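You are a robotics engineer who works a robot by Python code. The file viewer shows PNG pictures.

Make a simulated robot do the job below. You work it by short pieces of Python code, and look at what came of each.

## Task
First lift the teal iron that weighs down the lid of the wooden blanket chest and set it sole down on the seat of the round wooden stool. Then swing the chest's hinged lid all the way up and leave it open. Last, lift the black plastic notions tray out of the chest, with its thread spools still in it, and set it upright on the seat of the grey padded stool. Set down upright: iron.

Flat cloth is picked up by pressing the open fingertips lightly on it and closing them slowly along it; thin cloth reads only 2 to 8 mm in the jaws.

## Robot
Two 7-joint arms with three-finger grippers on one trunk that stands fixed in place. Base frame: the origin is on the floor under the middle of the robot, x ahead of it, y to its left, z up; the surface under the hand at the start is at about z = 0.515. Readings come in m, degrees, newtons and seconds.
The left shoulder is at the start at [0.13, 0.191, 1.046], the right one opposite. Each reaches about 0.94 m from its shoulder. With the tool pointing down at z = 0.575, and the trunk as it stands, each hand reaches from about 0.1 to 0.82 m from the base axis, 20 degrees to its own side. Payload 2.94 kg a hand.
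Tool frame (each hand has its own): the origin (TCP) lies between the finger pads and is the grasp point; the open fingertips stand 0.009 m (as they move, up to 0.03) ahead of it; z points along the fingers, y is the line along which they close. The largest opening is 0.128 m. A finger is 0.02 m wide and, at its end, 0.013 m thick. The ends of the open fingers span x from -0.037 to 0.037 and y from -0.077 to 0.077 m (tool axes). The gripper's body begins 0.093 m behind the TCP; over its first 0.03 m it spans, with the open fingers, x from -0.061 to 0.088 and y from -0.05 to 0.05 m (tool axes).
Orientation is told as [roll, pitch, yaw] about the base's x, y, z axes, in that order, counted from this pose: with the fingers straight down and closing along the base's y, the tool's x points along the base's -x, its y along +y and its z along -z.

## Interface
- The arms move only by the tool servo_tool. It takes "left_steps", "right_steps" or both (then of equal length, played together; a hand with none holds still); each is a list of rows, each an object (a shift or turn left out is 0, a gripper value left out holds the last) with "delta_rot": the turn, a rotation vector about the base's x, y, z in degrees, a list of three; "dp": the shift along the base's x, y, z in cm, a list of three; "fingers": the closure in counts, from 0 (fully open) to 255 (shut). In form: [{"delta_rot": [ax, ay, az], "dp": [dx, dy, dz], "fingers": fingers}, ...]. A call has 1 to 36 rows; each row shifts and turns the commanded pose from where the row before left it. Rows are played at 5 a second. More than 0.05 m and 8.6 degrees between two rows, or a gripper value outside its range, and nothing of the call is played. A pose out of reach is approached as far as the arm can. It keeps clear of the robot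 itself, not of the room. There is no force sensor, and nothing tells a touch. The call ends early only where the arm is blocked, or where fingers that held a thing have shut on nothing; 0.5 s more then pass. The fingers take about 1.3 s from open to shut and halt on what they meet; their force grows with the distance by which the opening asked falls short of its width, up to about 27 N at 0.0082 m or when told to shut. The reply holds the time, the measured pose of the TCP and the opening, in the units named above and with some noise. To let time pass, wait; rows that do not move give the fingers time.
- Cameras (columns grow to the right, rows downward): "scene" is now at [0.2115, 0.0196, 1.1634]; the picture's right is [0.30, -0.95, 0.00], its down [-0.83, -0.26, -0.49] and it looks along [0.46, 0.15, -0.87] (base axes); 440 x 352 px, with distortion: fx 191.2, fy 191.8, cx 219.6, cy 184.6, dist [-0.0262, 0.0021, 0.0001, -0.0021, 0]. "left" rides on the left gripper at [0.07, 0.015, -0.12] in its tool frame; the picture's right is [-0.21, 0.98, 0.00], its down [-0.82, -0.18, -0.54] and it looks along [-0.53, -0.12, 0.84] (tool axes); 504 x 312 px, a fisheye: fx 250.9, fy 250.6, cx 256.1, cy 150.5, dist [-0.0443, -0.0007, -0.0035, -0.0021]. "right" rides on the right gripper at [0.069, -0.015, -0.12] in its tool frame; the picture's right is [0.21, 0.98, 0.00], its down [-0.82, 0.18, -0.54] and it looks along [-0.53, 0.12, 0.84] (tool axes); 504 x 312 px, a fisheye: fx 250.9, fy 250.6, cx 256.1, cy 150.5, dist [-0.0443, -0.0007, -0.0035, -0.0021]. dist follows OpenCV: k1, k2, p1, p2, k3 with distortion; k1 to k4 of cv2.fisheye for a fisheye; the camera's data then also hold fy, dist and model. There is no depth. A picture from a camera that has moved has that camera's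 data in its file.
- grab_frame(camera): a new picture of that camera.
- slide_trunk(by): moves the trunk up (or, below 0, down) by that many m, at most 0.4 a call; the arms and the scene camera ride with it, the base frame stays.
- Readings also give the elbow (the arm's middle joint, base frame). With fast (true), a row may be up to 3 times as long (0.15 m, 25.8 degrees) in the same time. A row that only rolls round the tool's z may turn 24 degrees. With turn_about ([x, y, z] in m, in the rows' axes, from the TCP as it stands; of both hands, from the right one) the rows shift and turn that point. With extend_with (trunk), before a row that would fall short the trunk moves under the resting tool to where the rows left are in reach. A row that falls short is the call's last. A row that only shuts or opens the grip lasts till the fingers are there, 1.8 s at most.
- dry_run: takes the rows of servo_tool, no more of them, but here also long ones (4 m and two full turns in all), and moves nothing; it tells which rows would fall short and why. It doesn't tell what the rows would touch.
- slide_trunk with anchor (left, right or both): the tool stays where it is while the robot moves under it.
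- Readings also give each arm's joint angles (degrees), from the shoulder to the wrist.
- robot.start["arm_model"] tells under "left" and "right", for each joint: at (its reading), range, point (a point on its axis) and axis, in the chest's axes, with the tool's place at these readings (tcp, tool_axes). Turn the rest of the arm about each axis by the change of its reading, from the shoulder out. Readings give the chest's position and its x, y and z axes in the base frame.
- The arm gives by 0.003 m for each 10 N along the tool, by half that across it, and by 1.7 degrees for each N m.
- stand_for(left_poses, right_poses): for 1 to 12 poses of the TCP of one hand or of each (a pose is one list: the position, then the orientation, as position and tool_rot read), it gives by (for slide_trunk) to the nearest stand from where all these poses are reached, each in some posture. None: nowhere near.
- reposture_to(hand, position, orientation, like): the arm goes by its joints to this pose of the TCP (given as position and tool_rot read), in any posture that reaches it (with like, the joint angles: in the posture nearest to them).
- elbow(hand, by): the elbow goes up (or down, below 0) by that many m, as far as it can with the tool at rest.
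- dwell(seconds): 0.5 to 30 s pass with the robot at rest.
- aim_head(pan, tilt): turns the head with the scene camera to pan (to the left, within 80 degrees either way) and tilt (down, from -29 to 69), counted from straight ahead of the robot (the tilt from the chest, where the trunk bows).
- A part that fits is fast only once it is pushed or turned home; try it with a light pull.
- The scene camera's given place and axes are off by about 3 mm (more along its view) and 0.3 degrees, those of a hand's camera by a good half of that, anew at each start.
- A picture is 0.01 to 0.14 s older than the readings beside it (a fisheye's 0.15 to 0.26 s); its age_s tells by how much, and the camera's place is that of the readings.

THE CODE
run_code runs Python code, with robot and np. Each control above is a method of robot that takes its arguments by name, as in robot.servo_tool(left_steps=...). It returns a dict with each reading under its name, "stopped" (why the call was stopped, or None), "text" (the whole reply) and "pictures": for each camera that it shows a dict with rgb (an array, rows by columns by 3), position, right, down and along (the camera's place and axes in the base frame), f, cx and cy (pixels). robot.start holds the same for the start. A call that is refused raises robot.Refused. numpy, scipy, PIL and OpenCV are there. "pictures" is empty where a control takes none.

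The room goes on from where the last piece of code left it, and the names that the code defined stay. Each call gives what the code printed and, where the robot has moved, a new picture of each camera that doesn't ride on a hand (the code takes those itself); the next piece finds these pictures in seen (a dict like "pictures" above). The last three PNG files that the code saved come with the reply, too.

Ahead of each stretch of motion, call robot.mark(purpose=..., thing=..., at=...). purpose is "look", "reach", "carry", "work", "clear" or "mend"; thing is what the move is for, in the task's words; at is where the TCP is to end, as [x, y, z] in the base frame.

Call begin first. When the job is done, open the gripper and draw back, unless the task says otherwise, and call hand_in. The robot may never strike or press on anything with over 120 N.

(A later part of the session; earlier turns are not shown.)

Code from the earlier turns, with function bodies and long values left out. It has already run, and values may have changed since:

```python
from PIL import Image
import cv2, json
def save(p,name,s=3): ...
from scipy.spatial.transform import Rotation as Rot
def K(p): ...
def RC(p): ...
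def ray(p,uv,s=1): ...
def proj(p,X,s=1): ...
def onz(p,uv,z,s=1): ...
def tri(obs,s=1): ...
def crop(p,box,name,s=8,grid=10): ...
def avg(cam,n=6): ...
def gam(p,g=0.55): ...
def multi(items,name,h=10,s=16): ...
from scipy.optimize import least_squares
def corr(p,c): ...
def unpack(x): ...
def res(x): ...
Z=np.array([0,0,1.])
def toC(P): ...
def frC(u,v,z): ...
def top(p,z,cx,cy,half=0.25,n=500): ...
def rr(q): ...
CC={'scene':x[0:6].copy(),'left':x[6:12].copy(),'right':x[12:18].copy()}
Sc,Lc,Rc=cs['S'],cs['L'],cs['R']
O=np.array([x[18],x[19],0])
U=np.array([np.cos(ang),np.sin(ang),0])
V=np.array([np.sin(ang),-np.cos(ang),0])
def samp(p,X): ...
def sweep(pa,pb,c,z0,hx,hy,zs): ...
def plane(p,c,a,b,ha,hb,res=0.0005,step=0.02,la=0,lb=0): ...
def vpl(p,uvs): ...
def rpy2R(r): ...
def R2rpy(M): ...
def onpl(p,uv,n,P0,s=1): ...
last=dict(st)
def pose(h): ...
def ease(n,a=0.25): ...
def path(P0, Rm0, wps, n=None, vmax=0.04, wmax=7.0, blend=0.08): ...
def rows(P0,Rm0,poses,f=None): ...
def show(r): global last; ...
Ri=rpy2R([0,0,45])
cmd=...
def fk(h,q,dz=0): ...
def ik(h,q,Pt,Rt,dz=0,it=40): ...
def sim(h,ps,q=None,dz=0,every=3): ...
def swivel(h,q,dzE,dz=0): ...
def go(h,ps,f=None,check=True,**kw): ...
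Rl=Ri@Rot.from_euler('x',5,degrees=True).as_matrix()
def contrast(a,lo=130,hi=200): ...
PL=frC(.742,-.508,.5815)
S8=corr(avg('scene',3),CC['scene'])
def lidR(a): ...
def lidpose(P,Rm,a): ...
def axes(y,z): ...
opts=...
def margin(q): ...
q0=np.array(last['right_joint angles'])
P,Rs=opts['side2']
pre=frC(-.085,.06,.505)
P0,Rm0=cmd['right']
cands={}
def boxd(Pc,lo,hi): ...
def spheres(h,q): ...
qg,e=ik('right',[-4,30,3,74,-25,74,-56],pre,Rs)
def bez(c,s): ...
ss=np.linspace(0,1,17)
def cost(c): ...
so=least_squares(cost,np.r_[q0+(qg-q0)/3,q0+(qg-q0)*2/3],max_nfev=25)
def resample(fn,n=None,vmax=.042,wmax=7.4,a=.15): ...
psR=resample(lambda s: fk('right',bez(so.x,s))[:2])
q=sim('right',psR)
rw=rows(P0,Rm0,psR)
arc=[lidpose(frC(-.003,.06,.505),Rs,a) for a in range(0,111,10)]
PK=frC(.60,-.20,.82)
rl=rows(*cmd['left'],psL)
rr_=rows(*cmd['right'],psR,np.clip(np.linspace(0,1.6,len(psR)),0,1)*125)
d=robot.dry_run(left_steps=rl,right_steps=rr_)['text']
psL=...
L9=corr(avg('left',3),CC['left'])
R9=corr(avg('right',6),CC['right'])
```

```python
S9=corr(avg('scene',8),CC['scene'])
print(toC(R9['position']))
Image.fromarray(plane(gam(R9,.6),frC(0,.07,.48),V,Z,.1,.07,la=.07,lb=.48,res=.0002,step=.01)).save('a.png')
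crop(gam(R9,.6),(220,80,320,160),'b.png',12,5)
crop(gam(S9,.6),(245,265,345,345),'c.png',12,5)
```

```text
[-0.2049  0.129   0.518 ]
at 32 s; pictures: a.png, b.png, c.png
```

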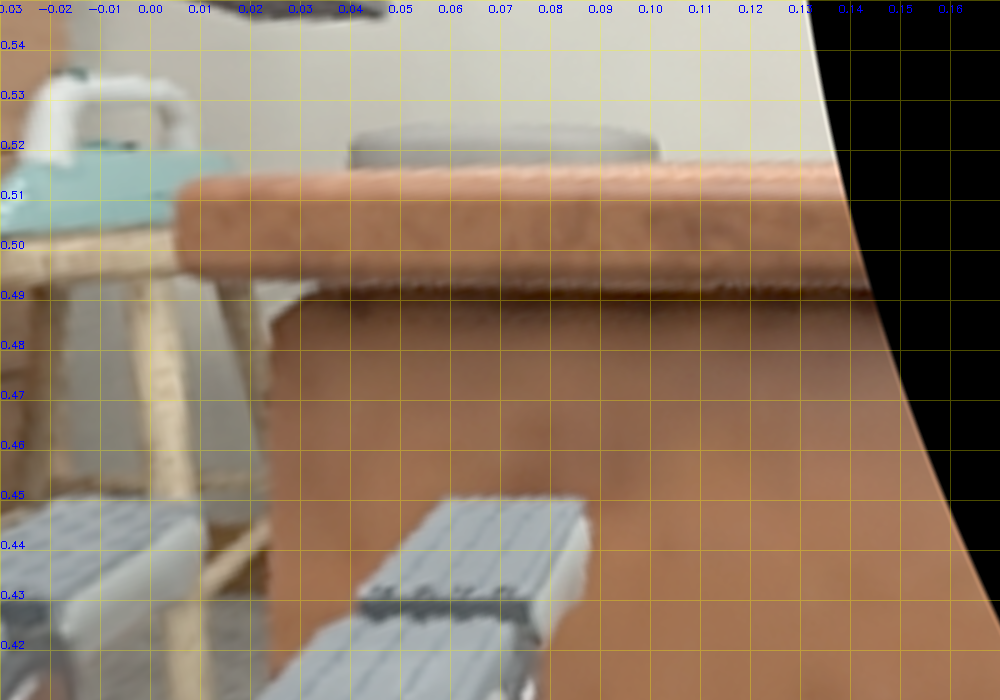

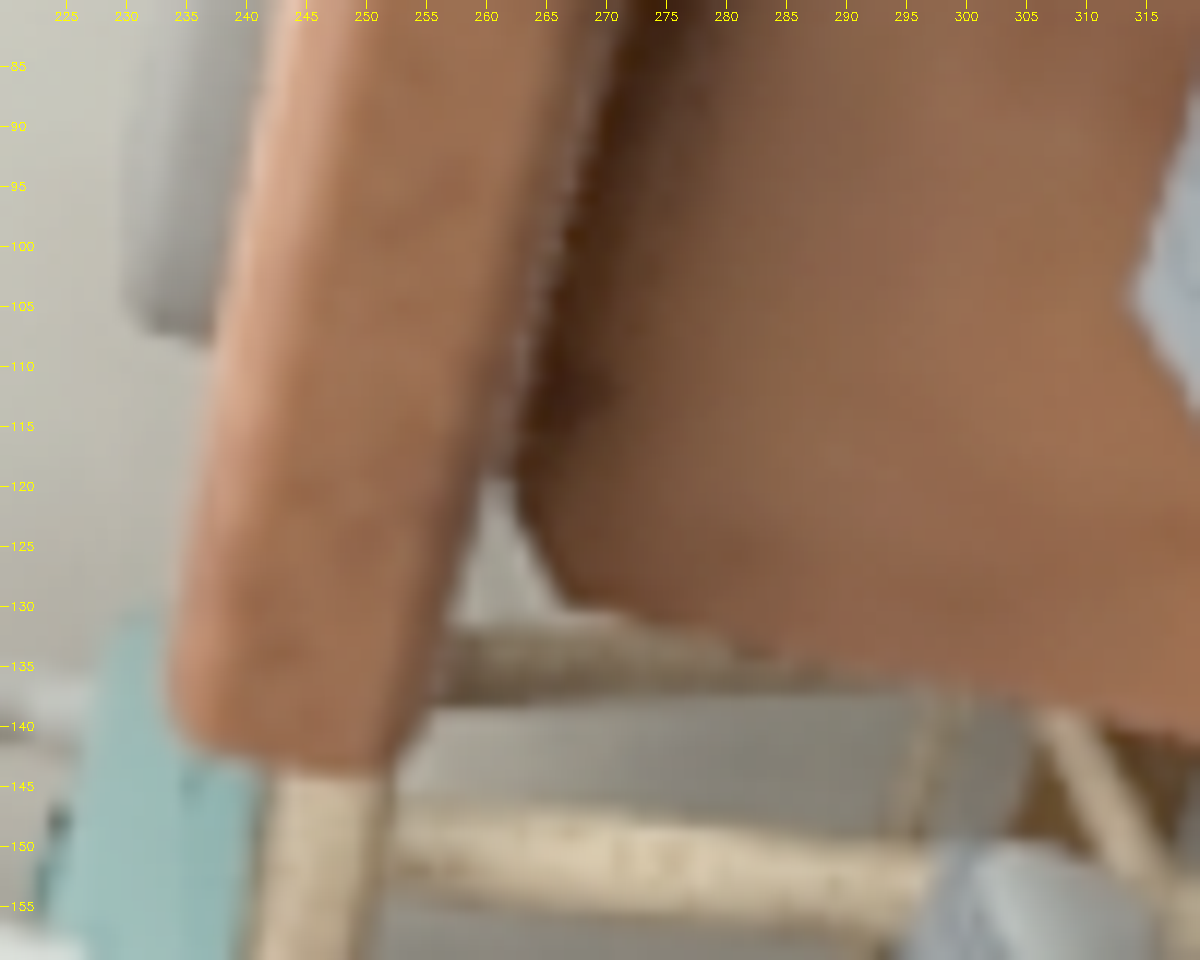

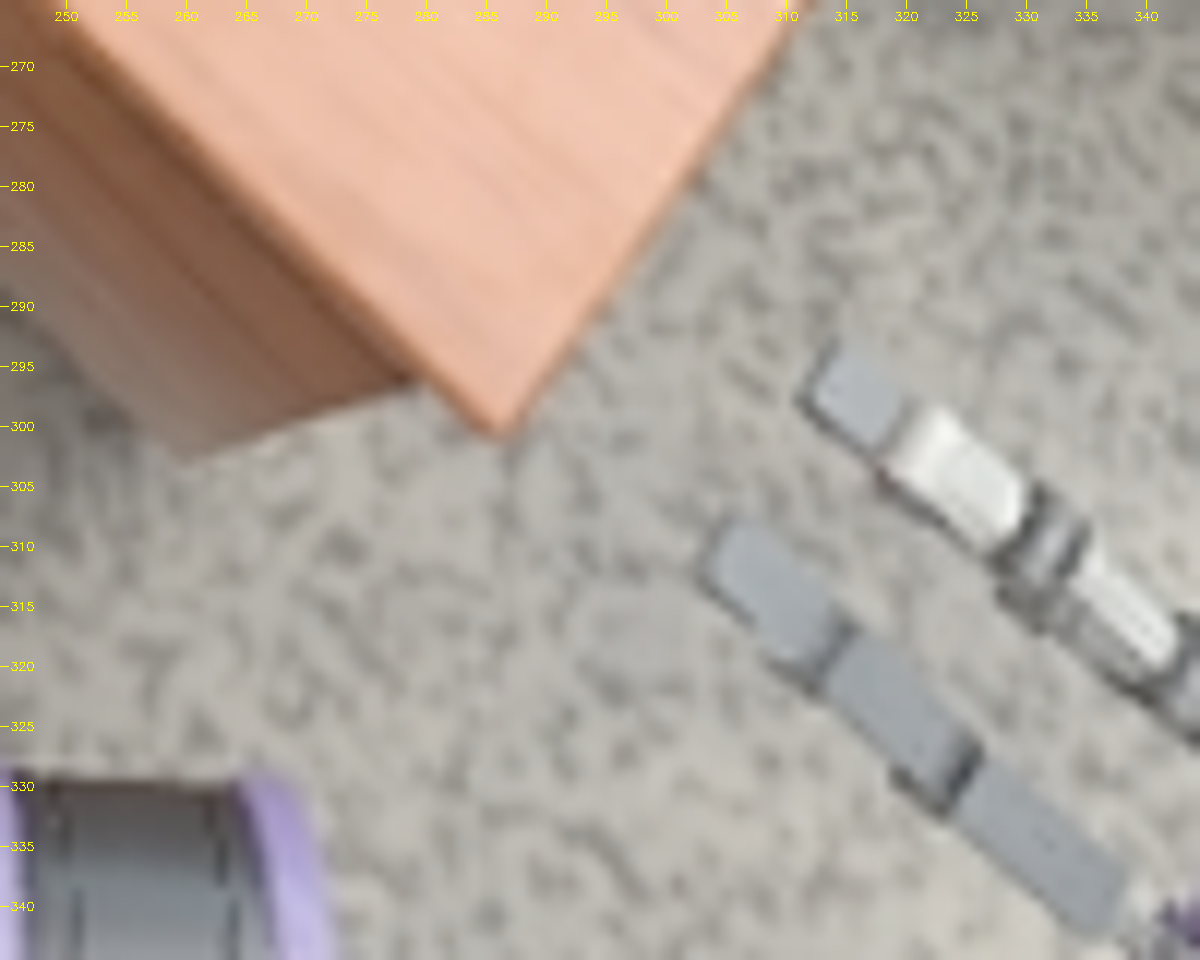

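```python
def vint(obs):
    A=[];b=[]
    for p,uvs in obs:
        o,d=vpl(p,uvs); n=np.array([-d[1],d[0]]); A.append(n); b.append(n@o)
    X=np.linalg.lstsq(np.array(A),np.array(b),rcond=None)[0]; return toC([*X,0]),np.array(A)@X-b
print('body',vint([(Sc,[(270,290.4),(280,290.5),(287,290.6)]),(Lc,[(74,32),(90,26.7),(105,22.7)]),(S9,[(265,301.6),(278,297)]),(R9,[(270,130.7),(305,138.6)])]))
print('lid',vint([(Sc,[(295.2,297.2)]),(Lc,[(62.0,30.6)]),(S9,[(286.5,301.6)]),(R9,[(243,143.6),(249,144.6)])]))
print([toC(onz(S9,uv,.513)) for uv in [(290,297.2),(300,283),(310,269.5)]])
print([toC(onz(Rc,uv,.513,3)) for uv in [(300,105),(390,7)]])
Pt,Rt=pose('right')
for uv in [(968,236),(944,313),(893,456),(872,515)]: print(Rt.T@(onpl(R9,uv,Rt[:,1],Pt+Rt[:,1]*.0335,3)-Pt))
for uv in [(617,284),(610,358)]: print(Rt.T@(onpl(R9,uv,Rt[:,1],Pt-Rt[:,1]*.0335,3)-Pt))
print([toC(onz(S9,uv,.470)) for uv in [(313,295),(304.5,309.5)]],toC(onz(S9,(320.5,300.5),.548)),toC(Pt))
```

```text
[np.float64(-74.11627835998966), np.float64(-74.01799609808938), np.float64(-73.99515548488264)]
[np.float64(-104.57150441168227), np.float64(-104.80930362905993), np.float64(-104.91298221896595)]
[np.float64(-75.4831678802858), np.float64(-75.16267119746489)]
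[np.float64(72.16263934641213), np.float64(72.31592911470882)]
body (array([0.009 , 0.0176, 0.    ]), array([-0.0005,  0.0014,  0.0003,  0.0013]))
[np.float64(-78.28178602578724)]
[np.float64(-106.29221950770349)]
[np.float64(-80.17748334324631)]
[np.float64(76.26513444486397), np.float64(76.23335701549043)]
lid (array([-0.0039,  0.0052,  0.    ]), array([-0.0006,  0.0015,  0.0008,  0.0017]))
[array([-0.0005,  0.0144,  0.513 ]), array([-0.0011,  0.0688,  0.513 ]), array([-0.003 ,  0.1255,  0.513 ])]
[array([0.0006, 0.3794, 0.513 ]), array([-0.0013,  0.2468,  0.513 ])]
[0.0381 0.0335 0.0242]
[0.0207 0.0335 0.0235]
[-0.0164  0.0335  0.0243]
[-0.0336  0.0335  0.0239]
[ 0.0139 -0.0335  0.0199]
[-0.0054 -0.0335  0.025 ]
[array([-0.0581,  0.0836,  0.47  ]), array([-0.0595,  0.0299,  0.47  ])] [-0.0608  0.0581  0.548 ] [-0.0848  0.0596  0.5036]
at 32 s; pictures: none, as the robot has not moved
```

```python
GL=frC(-.0215,.06,.506)
robot.mark(purpose='reach',thing="chest's hinged lid",at=GL.tolist())
ps=path(*cmd['right'],[(GL,Rs)],n=7)
go('right',ps,[145,165,178,180,180,180,180])
R10=corr(avg('right',6),CC['right']); save(gam(R10,.7),'a.png',3)
S10=corr(avg('scene',8),CC['scene']); crop(gam(S10,.6),(245,255,345,335),'b.png',12,5)
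```

```text
t: 34.0
left_position: [0.5401, 0.3623, 0.8222]
left_tool_rot: [-0.1, 0.2, 45.2]
left_width: 0.0728
left_joint angles: [74.4, 99.4, -38.0, 111.0, 96.1, -84.9, 80.9]
left_elbow: [0.2499, 0.5319, 1.0864]
right_position: [0.2851, -0.2593, 0.5046]
right_tool_rot: [-90.3, 0.2, 135.2]
right_width: 0.0385
right_joint angles: [26.0, 63.7, -75.4, 79.0, 46.8, 77.2, -102.4]
right_elbow: [0.1123, -0.5033, 0.8334]
right joints allow a turn about the tool's z of: [280.0, -130.0]
trunk travel left (down, up): [-0.253, 0.294]
chest position: [0.0815, 0.0, 1.0532]
chest axes: [[0.7999, 0.0, -0.6001], [0.0, 1.0, 0.0], [0.6001, 0.0, 0.7999]]
head pan, tilt: [0.0, 54.9]
cmd [-0.0215  0.06    0.506 ] meas [-0.0208  0.0601  0.5046]
at 34 s; pictures: scene, a.png, b.png
```

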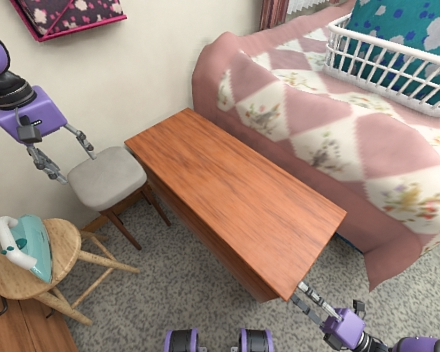

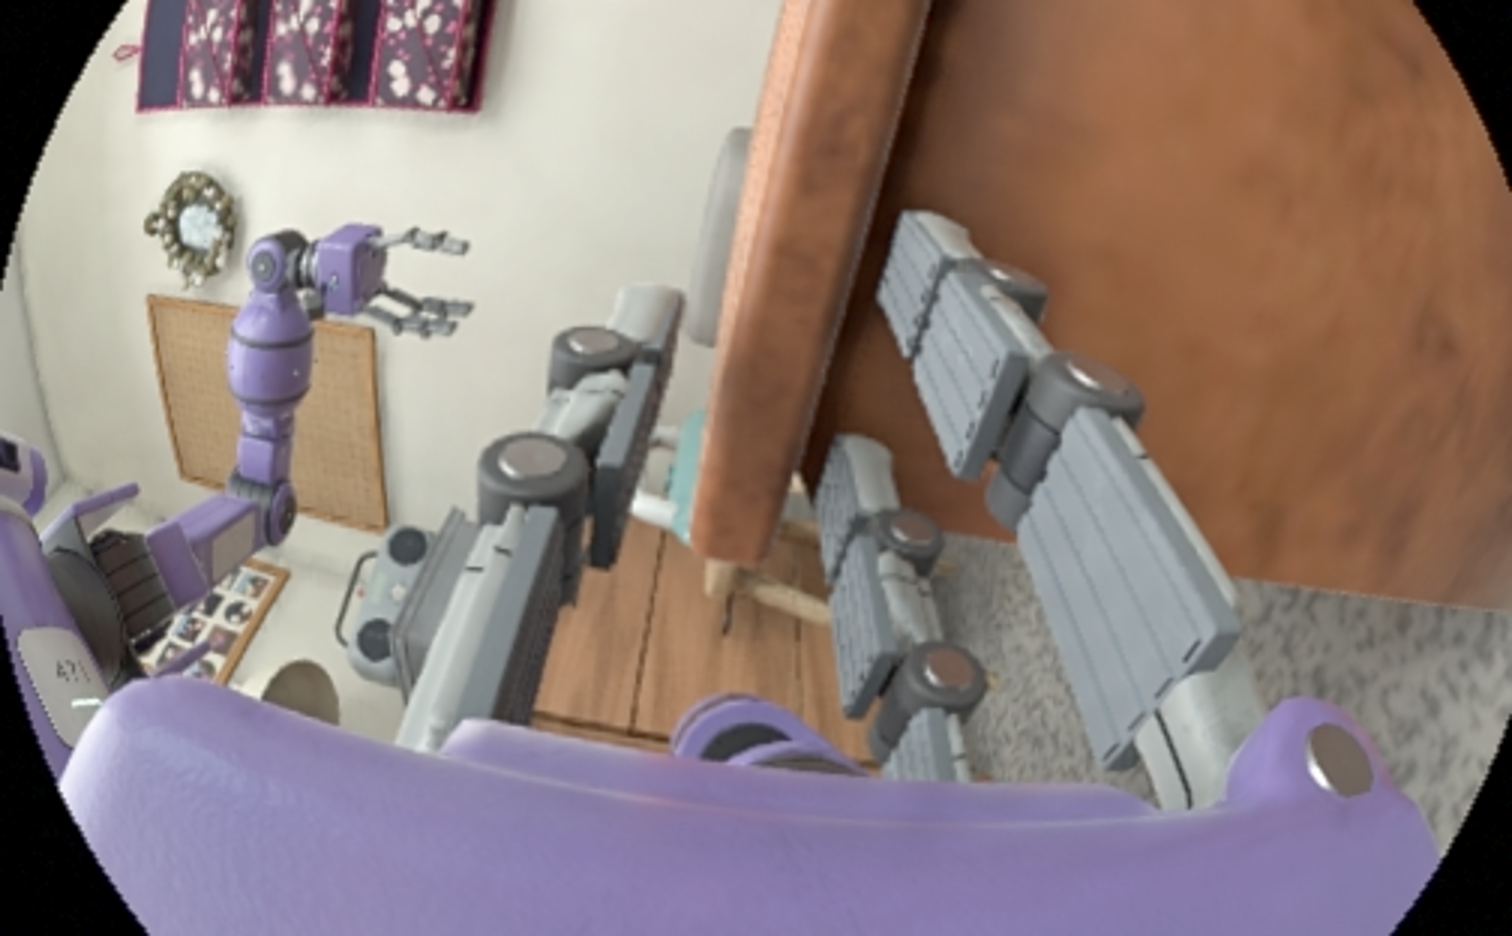

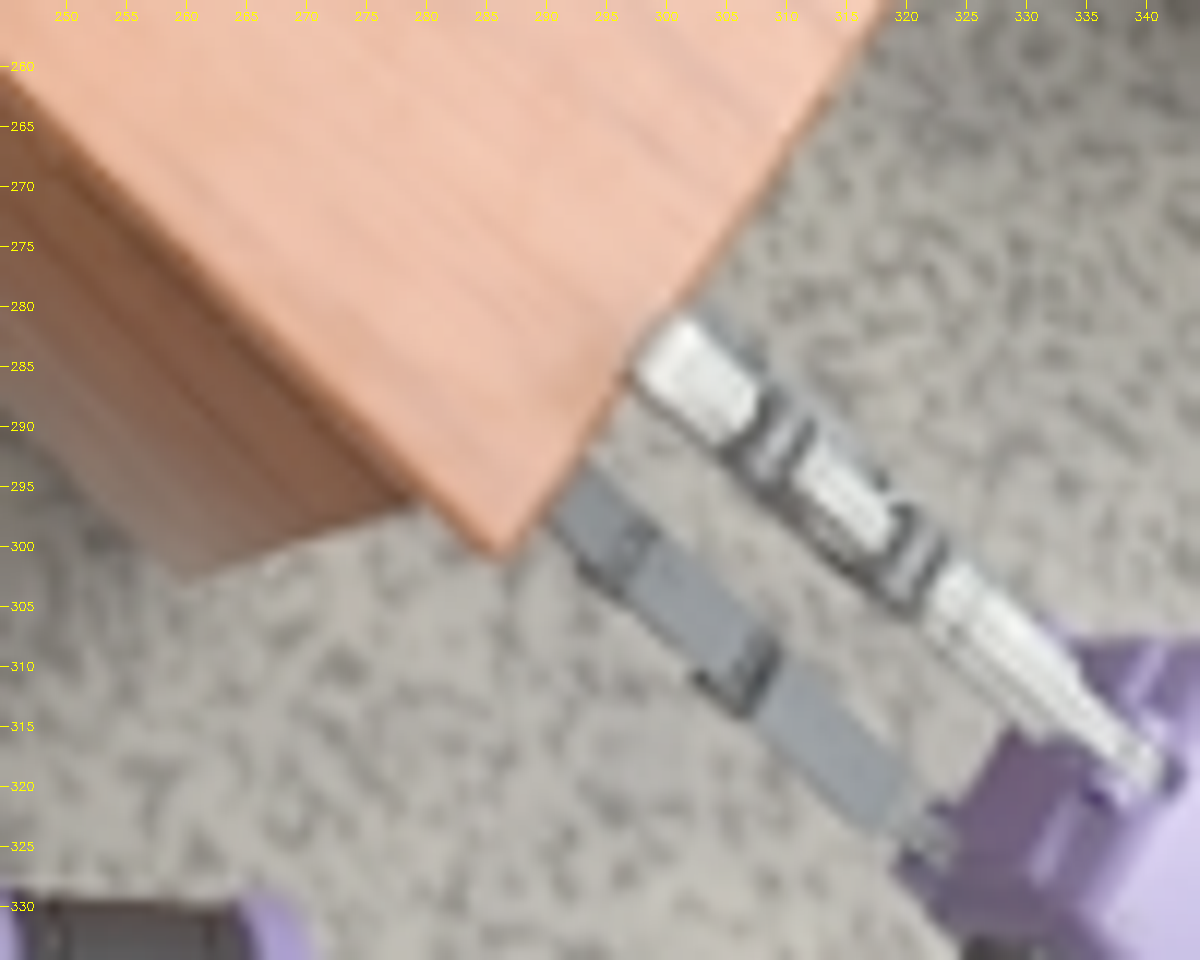

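```python
Pt,Rt=pose('right')
for uv in [(900,212),(877,295),(833,440),(815,500)]: 
    X=onpl(R10,uv,Rt[:,1],Pt+Rt[:,1]*.01925,3); print(Rt.T@(X-Pt),toC(X))
print(tri([(R9,(243,143.6)),(R10,(240,186))]),toC(tri([(R9,(246,144.1)),(R10,(243,186.3))])[0]))
def sweepU(pa,pb,v0,v1,z0,z1,us,u0=0):
    A,B=np.meshgrid(np.arange(v0,v1,.0005),np.arange(z0,z1,.0005)); P0=O+U*u0+A[...,None]*V+B[...,None]*Z
    hp=lambda a: cv2.GaussianBlur(a,(0,0),2)-cv2.GaussianBlur(a,(0,0),14)
    a=hp(samp(pa,P0)); out=[]; o=pa['position']; uo=toC(o)[0]
    for u in us: out.append(np.corrcoef(a.ravel(),hp(samp(pb,o+(P0-o)*(u-uo)/(u0-uo))).ravel())[0,1])
    i=np.argmax(out); return round(us[i],4),round(out[i],2)
us=np.arange(-.02,.04,.0005)
print('lid',sweepU(R9,R10,.01,.1,.497,.509,us),'body',sweepU(R9,R10,.1,.13,.38,.44,us,.01))
Image.fromarray(np.vstack([plane(gam(p,.6),frC(.0,.07,.49),V,Z,.1,.04,la=.07,lb=.49,res=.0002,step=.01) for p in (R9,R10)])).save('a.png')
```

```text
[0.0368 0.0193 0.0355] [0.0148 0.0969 0.4857]
[0.0174 0.0193 0.0344] [0.0137 0.0774 0.4856]
[-0.0213  0.0192  0.0348] [0.014  0.0388 0.4855]
[-0.0393  0.0193  0.0341] [0.0132 0.0208 0.4854]
(array([ 0.2636, -0.1928,  0.5044]), [0.001, 0.001]) [ 0.0119 -0.0026  0.5015]
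lid (np.float64(0.008), np.float64(0.89)) body (np.float64(0.0185), np.float64(0.88))
at 34 s; pictures: a.png
```

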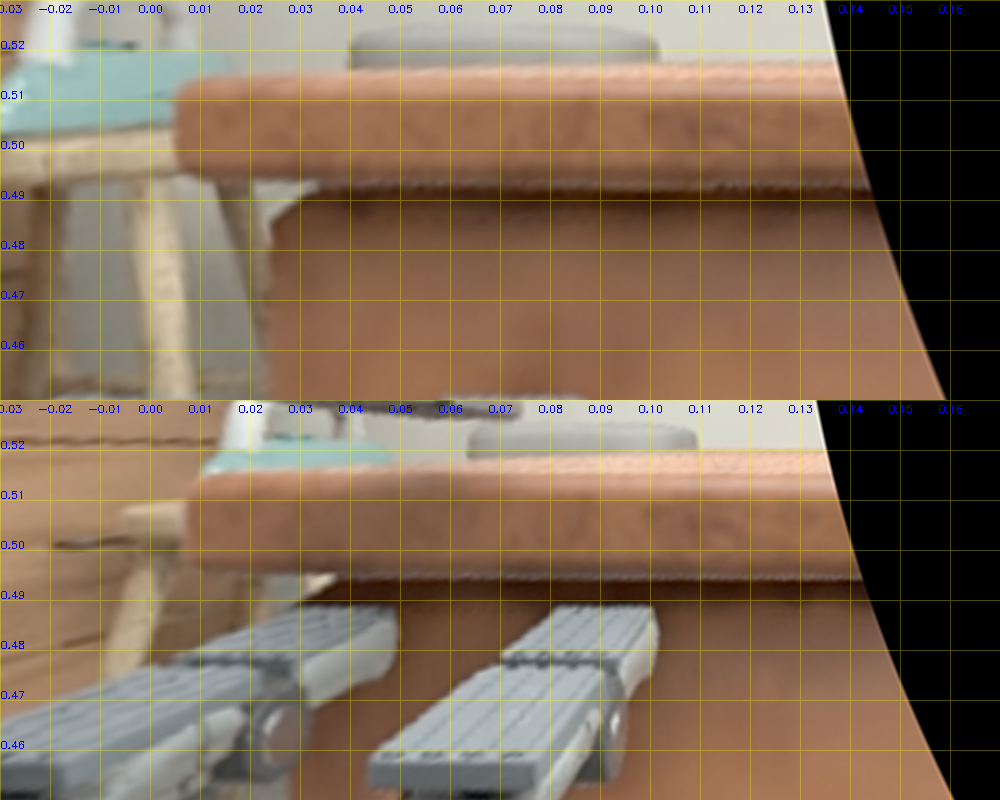

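```python
print('joint',toC(onz(S10,(297.2,300),.485)),'occl',toC(onz(S10,(291.3,295.3),.485)),'next',toC(onz(S10,(307,309.5),.485)),'thumb tip',toC(onz(S10,(298.8,282.5),.53)),'edge',toC(onz(S10,(294.5,290.8),.511)))
print('joint9',toC(onz(S9,(313.7,318.3),.470)),'tip9',toC(onz(S9,(304.5,309.5),.470)))
GL=frC(-.0165,.06,.508)
robot.mark(purpose='reach',thing="chest's hinged lid",at=GL.tolist())
go('right',path(*cmd['right'],[(GL,Rs)],n=2))
R11=corr(avg('right',6),CC['right']); save(gam(R11,.7),'a.png',3)
S11=corr(avg('scene',8),CC['scene']); crop(gam(S11,.6),(245,255,345,335),'b.png',12,5)
```

```text
joint [-0.0259  0.0316  0.485 ] occl [-0.0055  0.0296  0.485 ] next [-0.0611  0.031   0.485 ] thumb tip [0.0053 0.0613 0.53  ] edge [-0.0011  0.0391  0.511 ]
joint9 [-0.0919  0.0297  0.47  ] tip9 [-0.0595  0.0299  0.47  ]
t: 34.6
left_position: [0.5399, 0.3622, 0.8223]
left_tool_rot: [-0.1, 0.2, 45.2]
left_width: 0.0728
left_joint angles: [74.4, 99.4, -38.0, 111.0, 96.1, -84.9, 80.9]
left_elbow: [0.2499, 0.5319, 1.0864]
right_position: [0.2865, -0.2588, 0.5071]
right_tool_rot: [-89.9, 0.2, 135.1]
right_width: 0.0385
right_joint angles: [25.9, 64.0, -75.3, 79.9, 47.0, 76.5, -102.8]
right_elbow: [0.1133, -0.5022, 0.8374]
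right joints allow a turn about the tool's z of: [280.0, -130.0]
trunk travel left (down, up): [-0.253, 0.294]
chest position: [0.0813, -0.0002, 1.0532]
chest axes: [[0.8, 0.0001, -0.6], [0.0, 1.0, 0.0002], [0.6, -0.0002, 0.8]]
head pan, tilt: [0.0, 54.9]
cmd [-0.0165  0.06    0.508 ] meas [-0.0195  0.0607  0.5071]
at 35 s; pictures: scene, a.png, b.png
```

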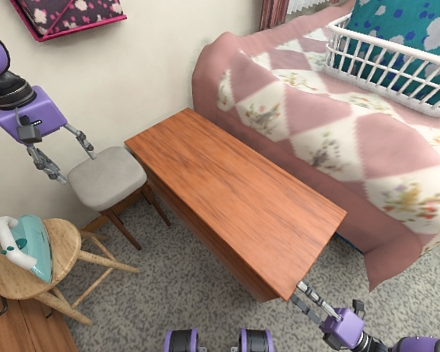

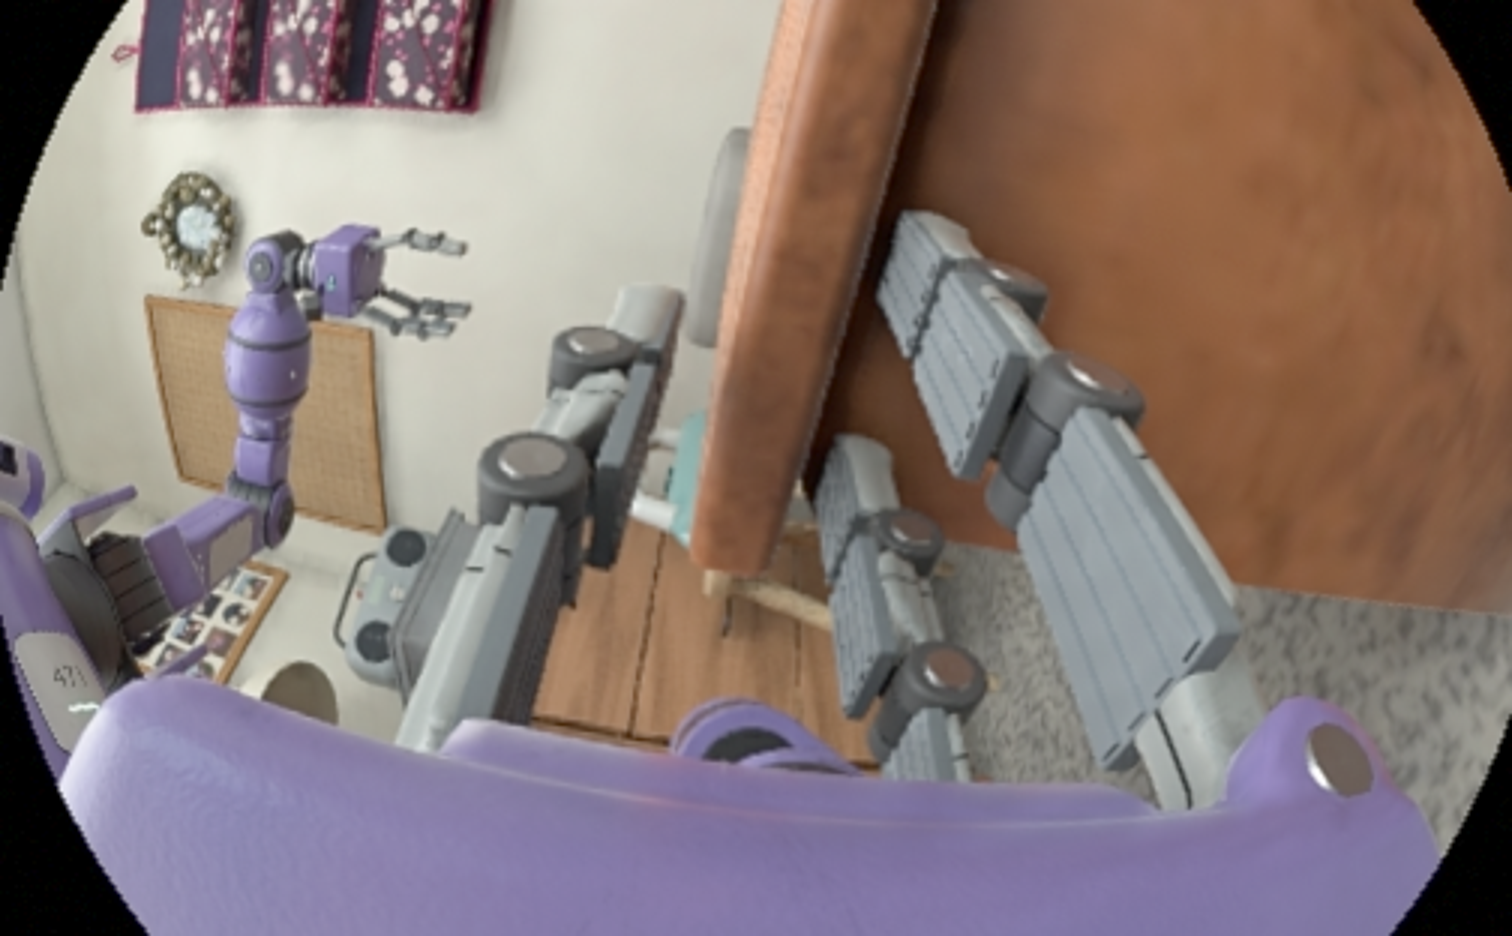

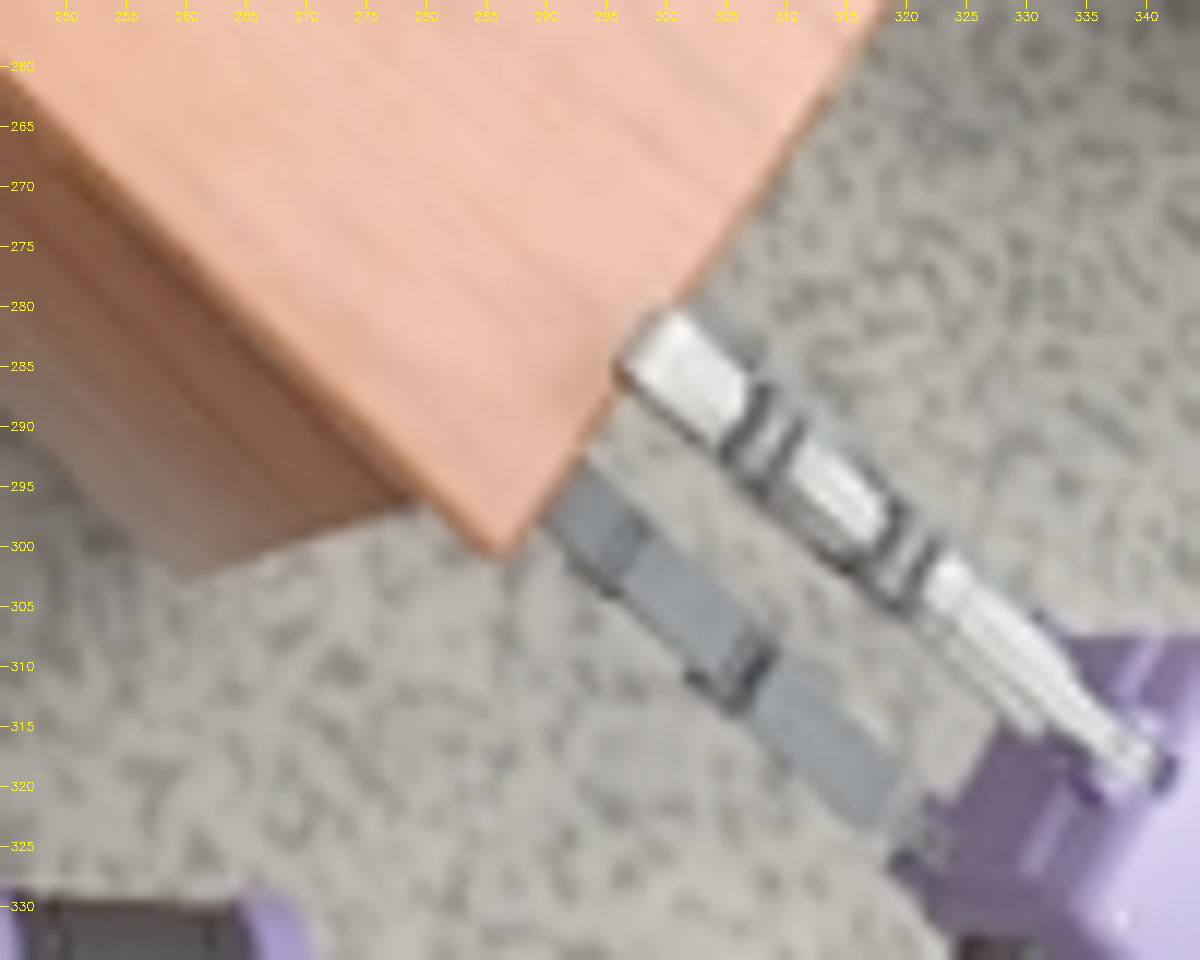

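```python
def lp(a,u=-.001): return lidpose(frC(u,.06,.510),Rs,a)
robot.mark(purpose='work',thing="chest's hinged lid",at=lp(100)[0].tolist())
ps=[lp(a,u) for a,u in [(0.3,-.0195),(1.2,-.0195),(2.5,-.019),(4,-.0185),(5.5,-.016),(7,-.011),(8.5,-.005),(10,0),(11,.002)]]
go('right',ps,[188,195,195,195,195,195,195,195,195])
R12=corr(avg('right',4),CC['right']); save(gam(R12,.7),'a.png',3)
S12=corr(avg('scene',4),CC['scene']); crop(gam(S12,.6),(245,255,345,335),'b.png',12,5)
```

```text
t: 36.7
left_position: [0.5402, 0.3619, 0.8225]
left_tool_rot: [-0.1, 0.2, 45.2]
left_width: 0.0728
left_joint angles: [74.5, 99.4, -37.9, 111.0, 96.1, -84.9, 80.9]
left_elbow: [0.249, 0.5324, 1.0836]
right_position: [0.3028, -0.2514, 0.5712]
right_tool_rot: [-88.7, -10.1, 135.5]
right_width: 0.0329
right_joint angles: [26.1, 75.0, -75.3, 96.9, 50.9, 70.8, -97.4]
right_elbow: [0.1304, -0.5339, 0.8933]
right joints allow a turn about the tool's z of: [280.0, -160.0]
trunk travel left (down, up): [-0.253, 0.294]
chest position: [0.0831, 0.0001, 1.0525]
chest axes: [[0.7996, 0.0004, -0.6006], [0.0, 1.0, 0.0006], [0.6006, -0.0005, 0.7996]]
head pan, tilt: [0.0, 54.9]
cmd [0.002  0.0688 0.5756] meas [-0.0027  0.067   0.5712]
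at 37 s; pictures: scene, a.png, b.png
```

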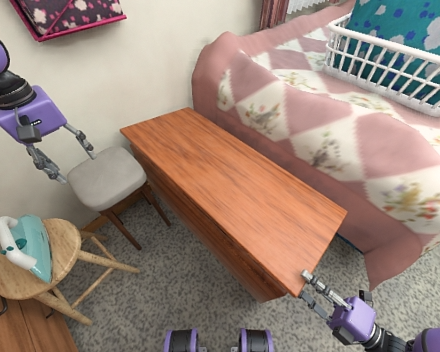

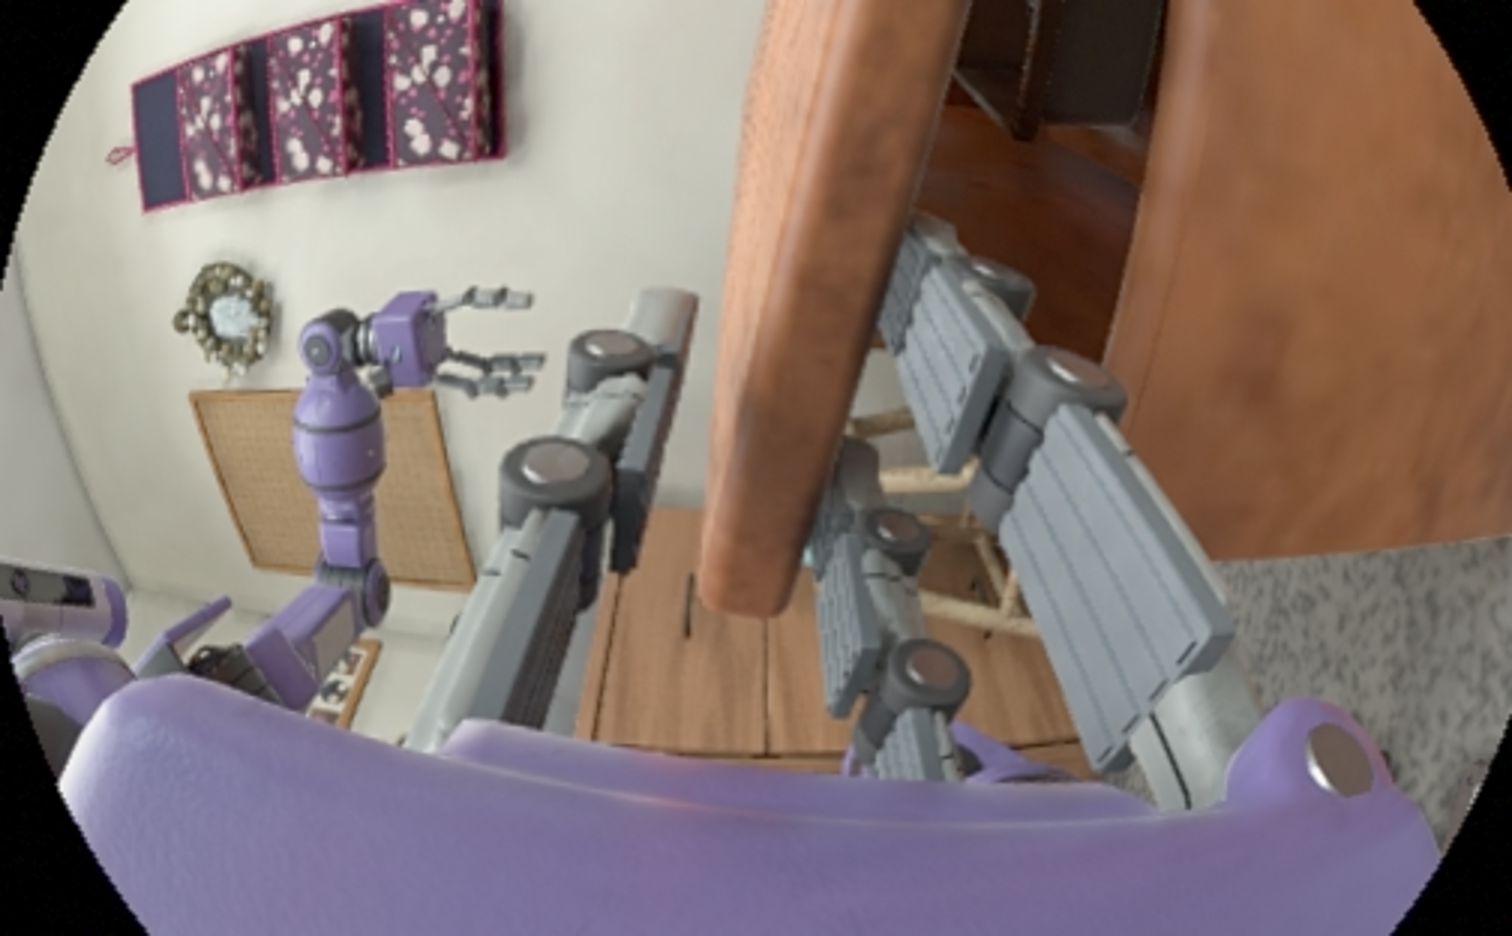

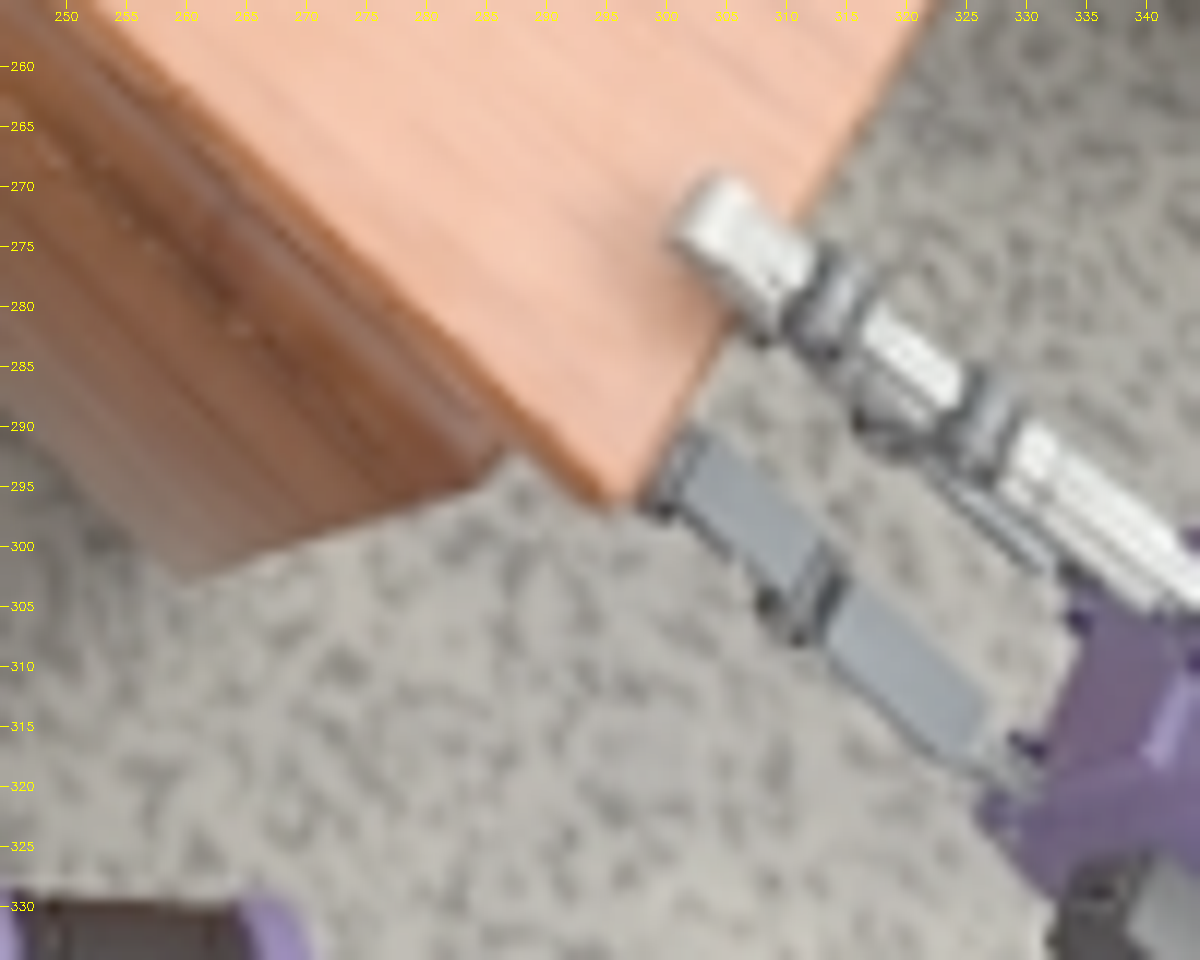

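```python
ps=[lp(11+77*s,.001) for s in ease(24,.2)]
sim('right',ps+[lp(a,.001) for a in (92,96,100,104,108)])
robot.mark(purpose='work',thing="chest's hinged lid",at=lp(100)[0].tolist())
go('right',ps)
R13=corr(avg('right',4),CC['right']); save(gam(R13,.7),'a.png',3)
S13=corr(avg('scene',4),CC['scene']); save(gam(S13,.7),'b.png',3)
L13=corr(avg('left',4),CC['left']); save(gam(L13,.7),'c.png',3)
```

```text
0 [ 26.  75. -75.  97.  51.  72. -96.] e0.000 tcp [0.   0.07 0.58] elb [-0.32  0.15  0.89] wr [-0.24  0.07  0.58]
3 [ 26.  82. -75. 104.  53.  72. -90.] e0.000 tcp [0.   0.08 0.62] elb [-0.33  0.16  0.93] wr [-0.24  0.08  0.62]
6 [ 27.  93. -75. 113.  56.  73. -77.] e0.000 tcp [0.   0.11 0.68] elb [-0.32  0.18  1.  ] wr [-0.24  0.11  0.68]
9 [ 29. 103. -74. 117.  58.  75. -59.] e0.000 tcp [0.   0.16 0.74] elb [-0.31  0.19  1.06] wr [-0.24  0.16  0.74]
12 [ 32. 111. -73. 115.  60.  77. -38.] e0.000 tcp [0.   0.21 0.78] elb [-0.3   0.19  1.11] wr [-0.24  0.21  0.78]
15 [ 34. 115. -70. 109.  60.  78. -15.] e0.000 tcp [0.   0.27 0.82] elb [-0.29  0.19  1.14] wr [-0.24  0.27  0.82]
18 [ 37. 114. -66.  98.  59.  79.   9.] e0.000 tcp [0.   0.34 0.84] elb [-0.29  0.19  1.13] wr [-0.24  0.34  0.84]
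21 [ 39. 109. -63.  86.  55.  78.  29.] e0.000 tcp [0.   0.4  0.84] elb [-0.29  0.2   1.11] wr [-0.24  0.4   0.84]
24 [ 42. 105. -61.  77.  51.  78.  41.] e0.000 tcp [0.   0.43 0.84] elb [-0.29  0.2   1.09] wr [-0.24  0.43  0.84]
27 [ 52.  93. -60.  53.  39.  81.  68.] e0.000 tcp [0.   0.5  0.83] elb [-0.26  0.22  1.01] wr [-0.24  0.5   0.83]
28 [ 57.  87. -61.  41.  35.  85.  77.] e0.000 tcp [0.   0.52 0.82] elb [-0.24  0.23  0.98] wr [-0.24  0.52  0.82]
t: 41.9
left_position: [0.5381, 0.366, 0.8216]
left_tool_rot: [0.0, 0.2, 45.2]
left_width: 0.0728
left_joint angles: [74.7, 98.9, -38.1, 110.8, 95.7, -85.6, 81.1]
left_elbow: [0.2507, 0.533, 1.0813]
right_position: [0.5302, -0.4686, 0.8441]
right_tool_rot: [-96.7, -84.6, 143.7]
right_width: 0.0608
right_joint angles: [37.4, 108.6, -61.0, 85.7, 53.2, 79.0, 27.2]
right_elbow: [0.1932, -0.5457, 1.1051]
right joints allow a turn about the tool's z of: [140.0, -200.0]
trunk travel left (down, up): [-0.253, 0.294]
chest position: [0.0788, 0.0038, 1.0539]
chest axes: [[0.8025, -0.0021, -0.5966], [0.0, 1.0, -0.0036], [0.5966, 0.0029, 0.8025]]
head pan, tilt: [0.0, 54.9]
cmd [0.001  0.406  0.8422] meas [0.0043 0.3814 0.8441]
at 44 s; pictures: scene, a.png, b.png, c.png
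```

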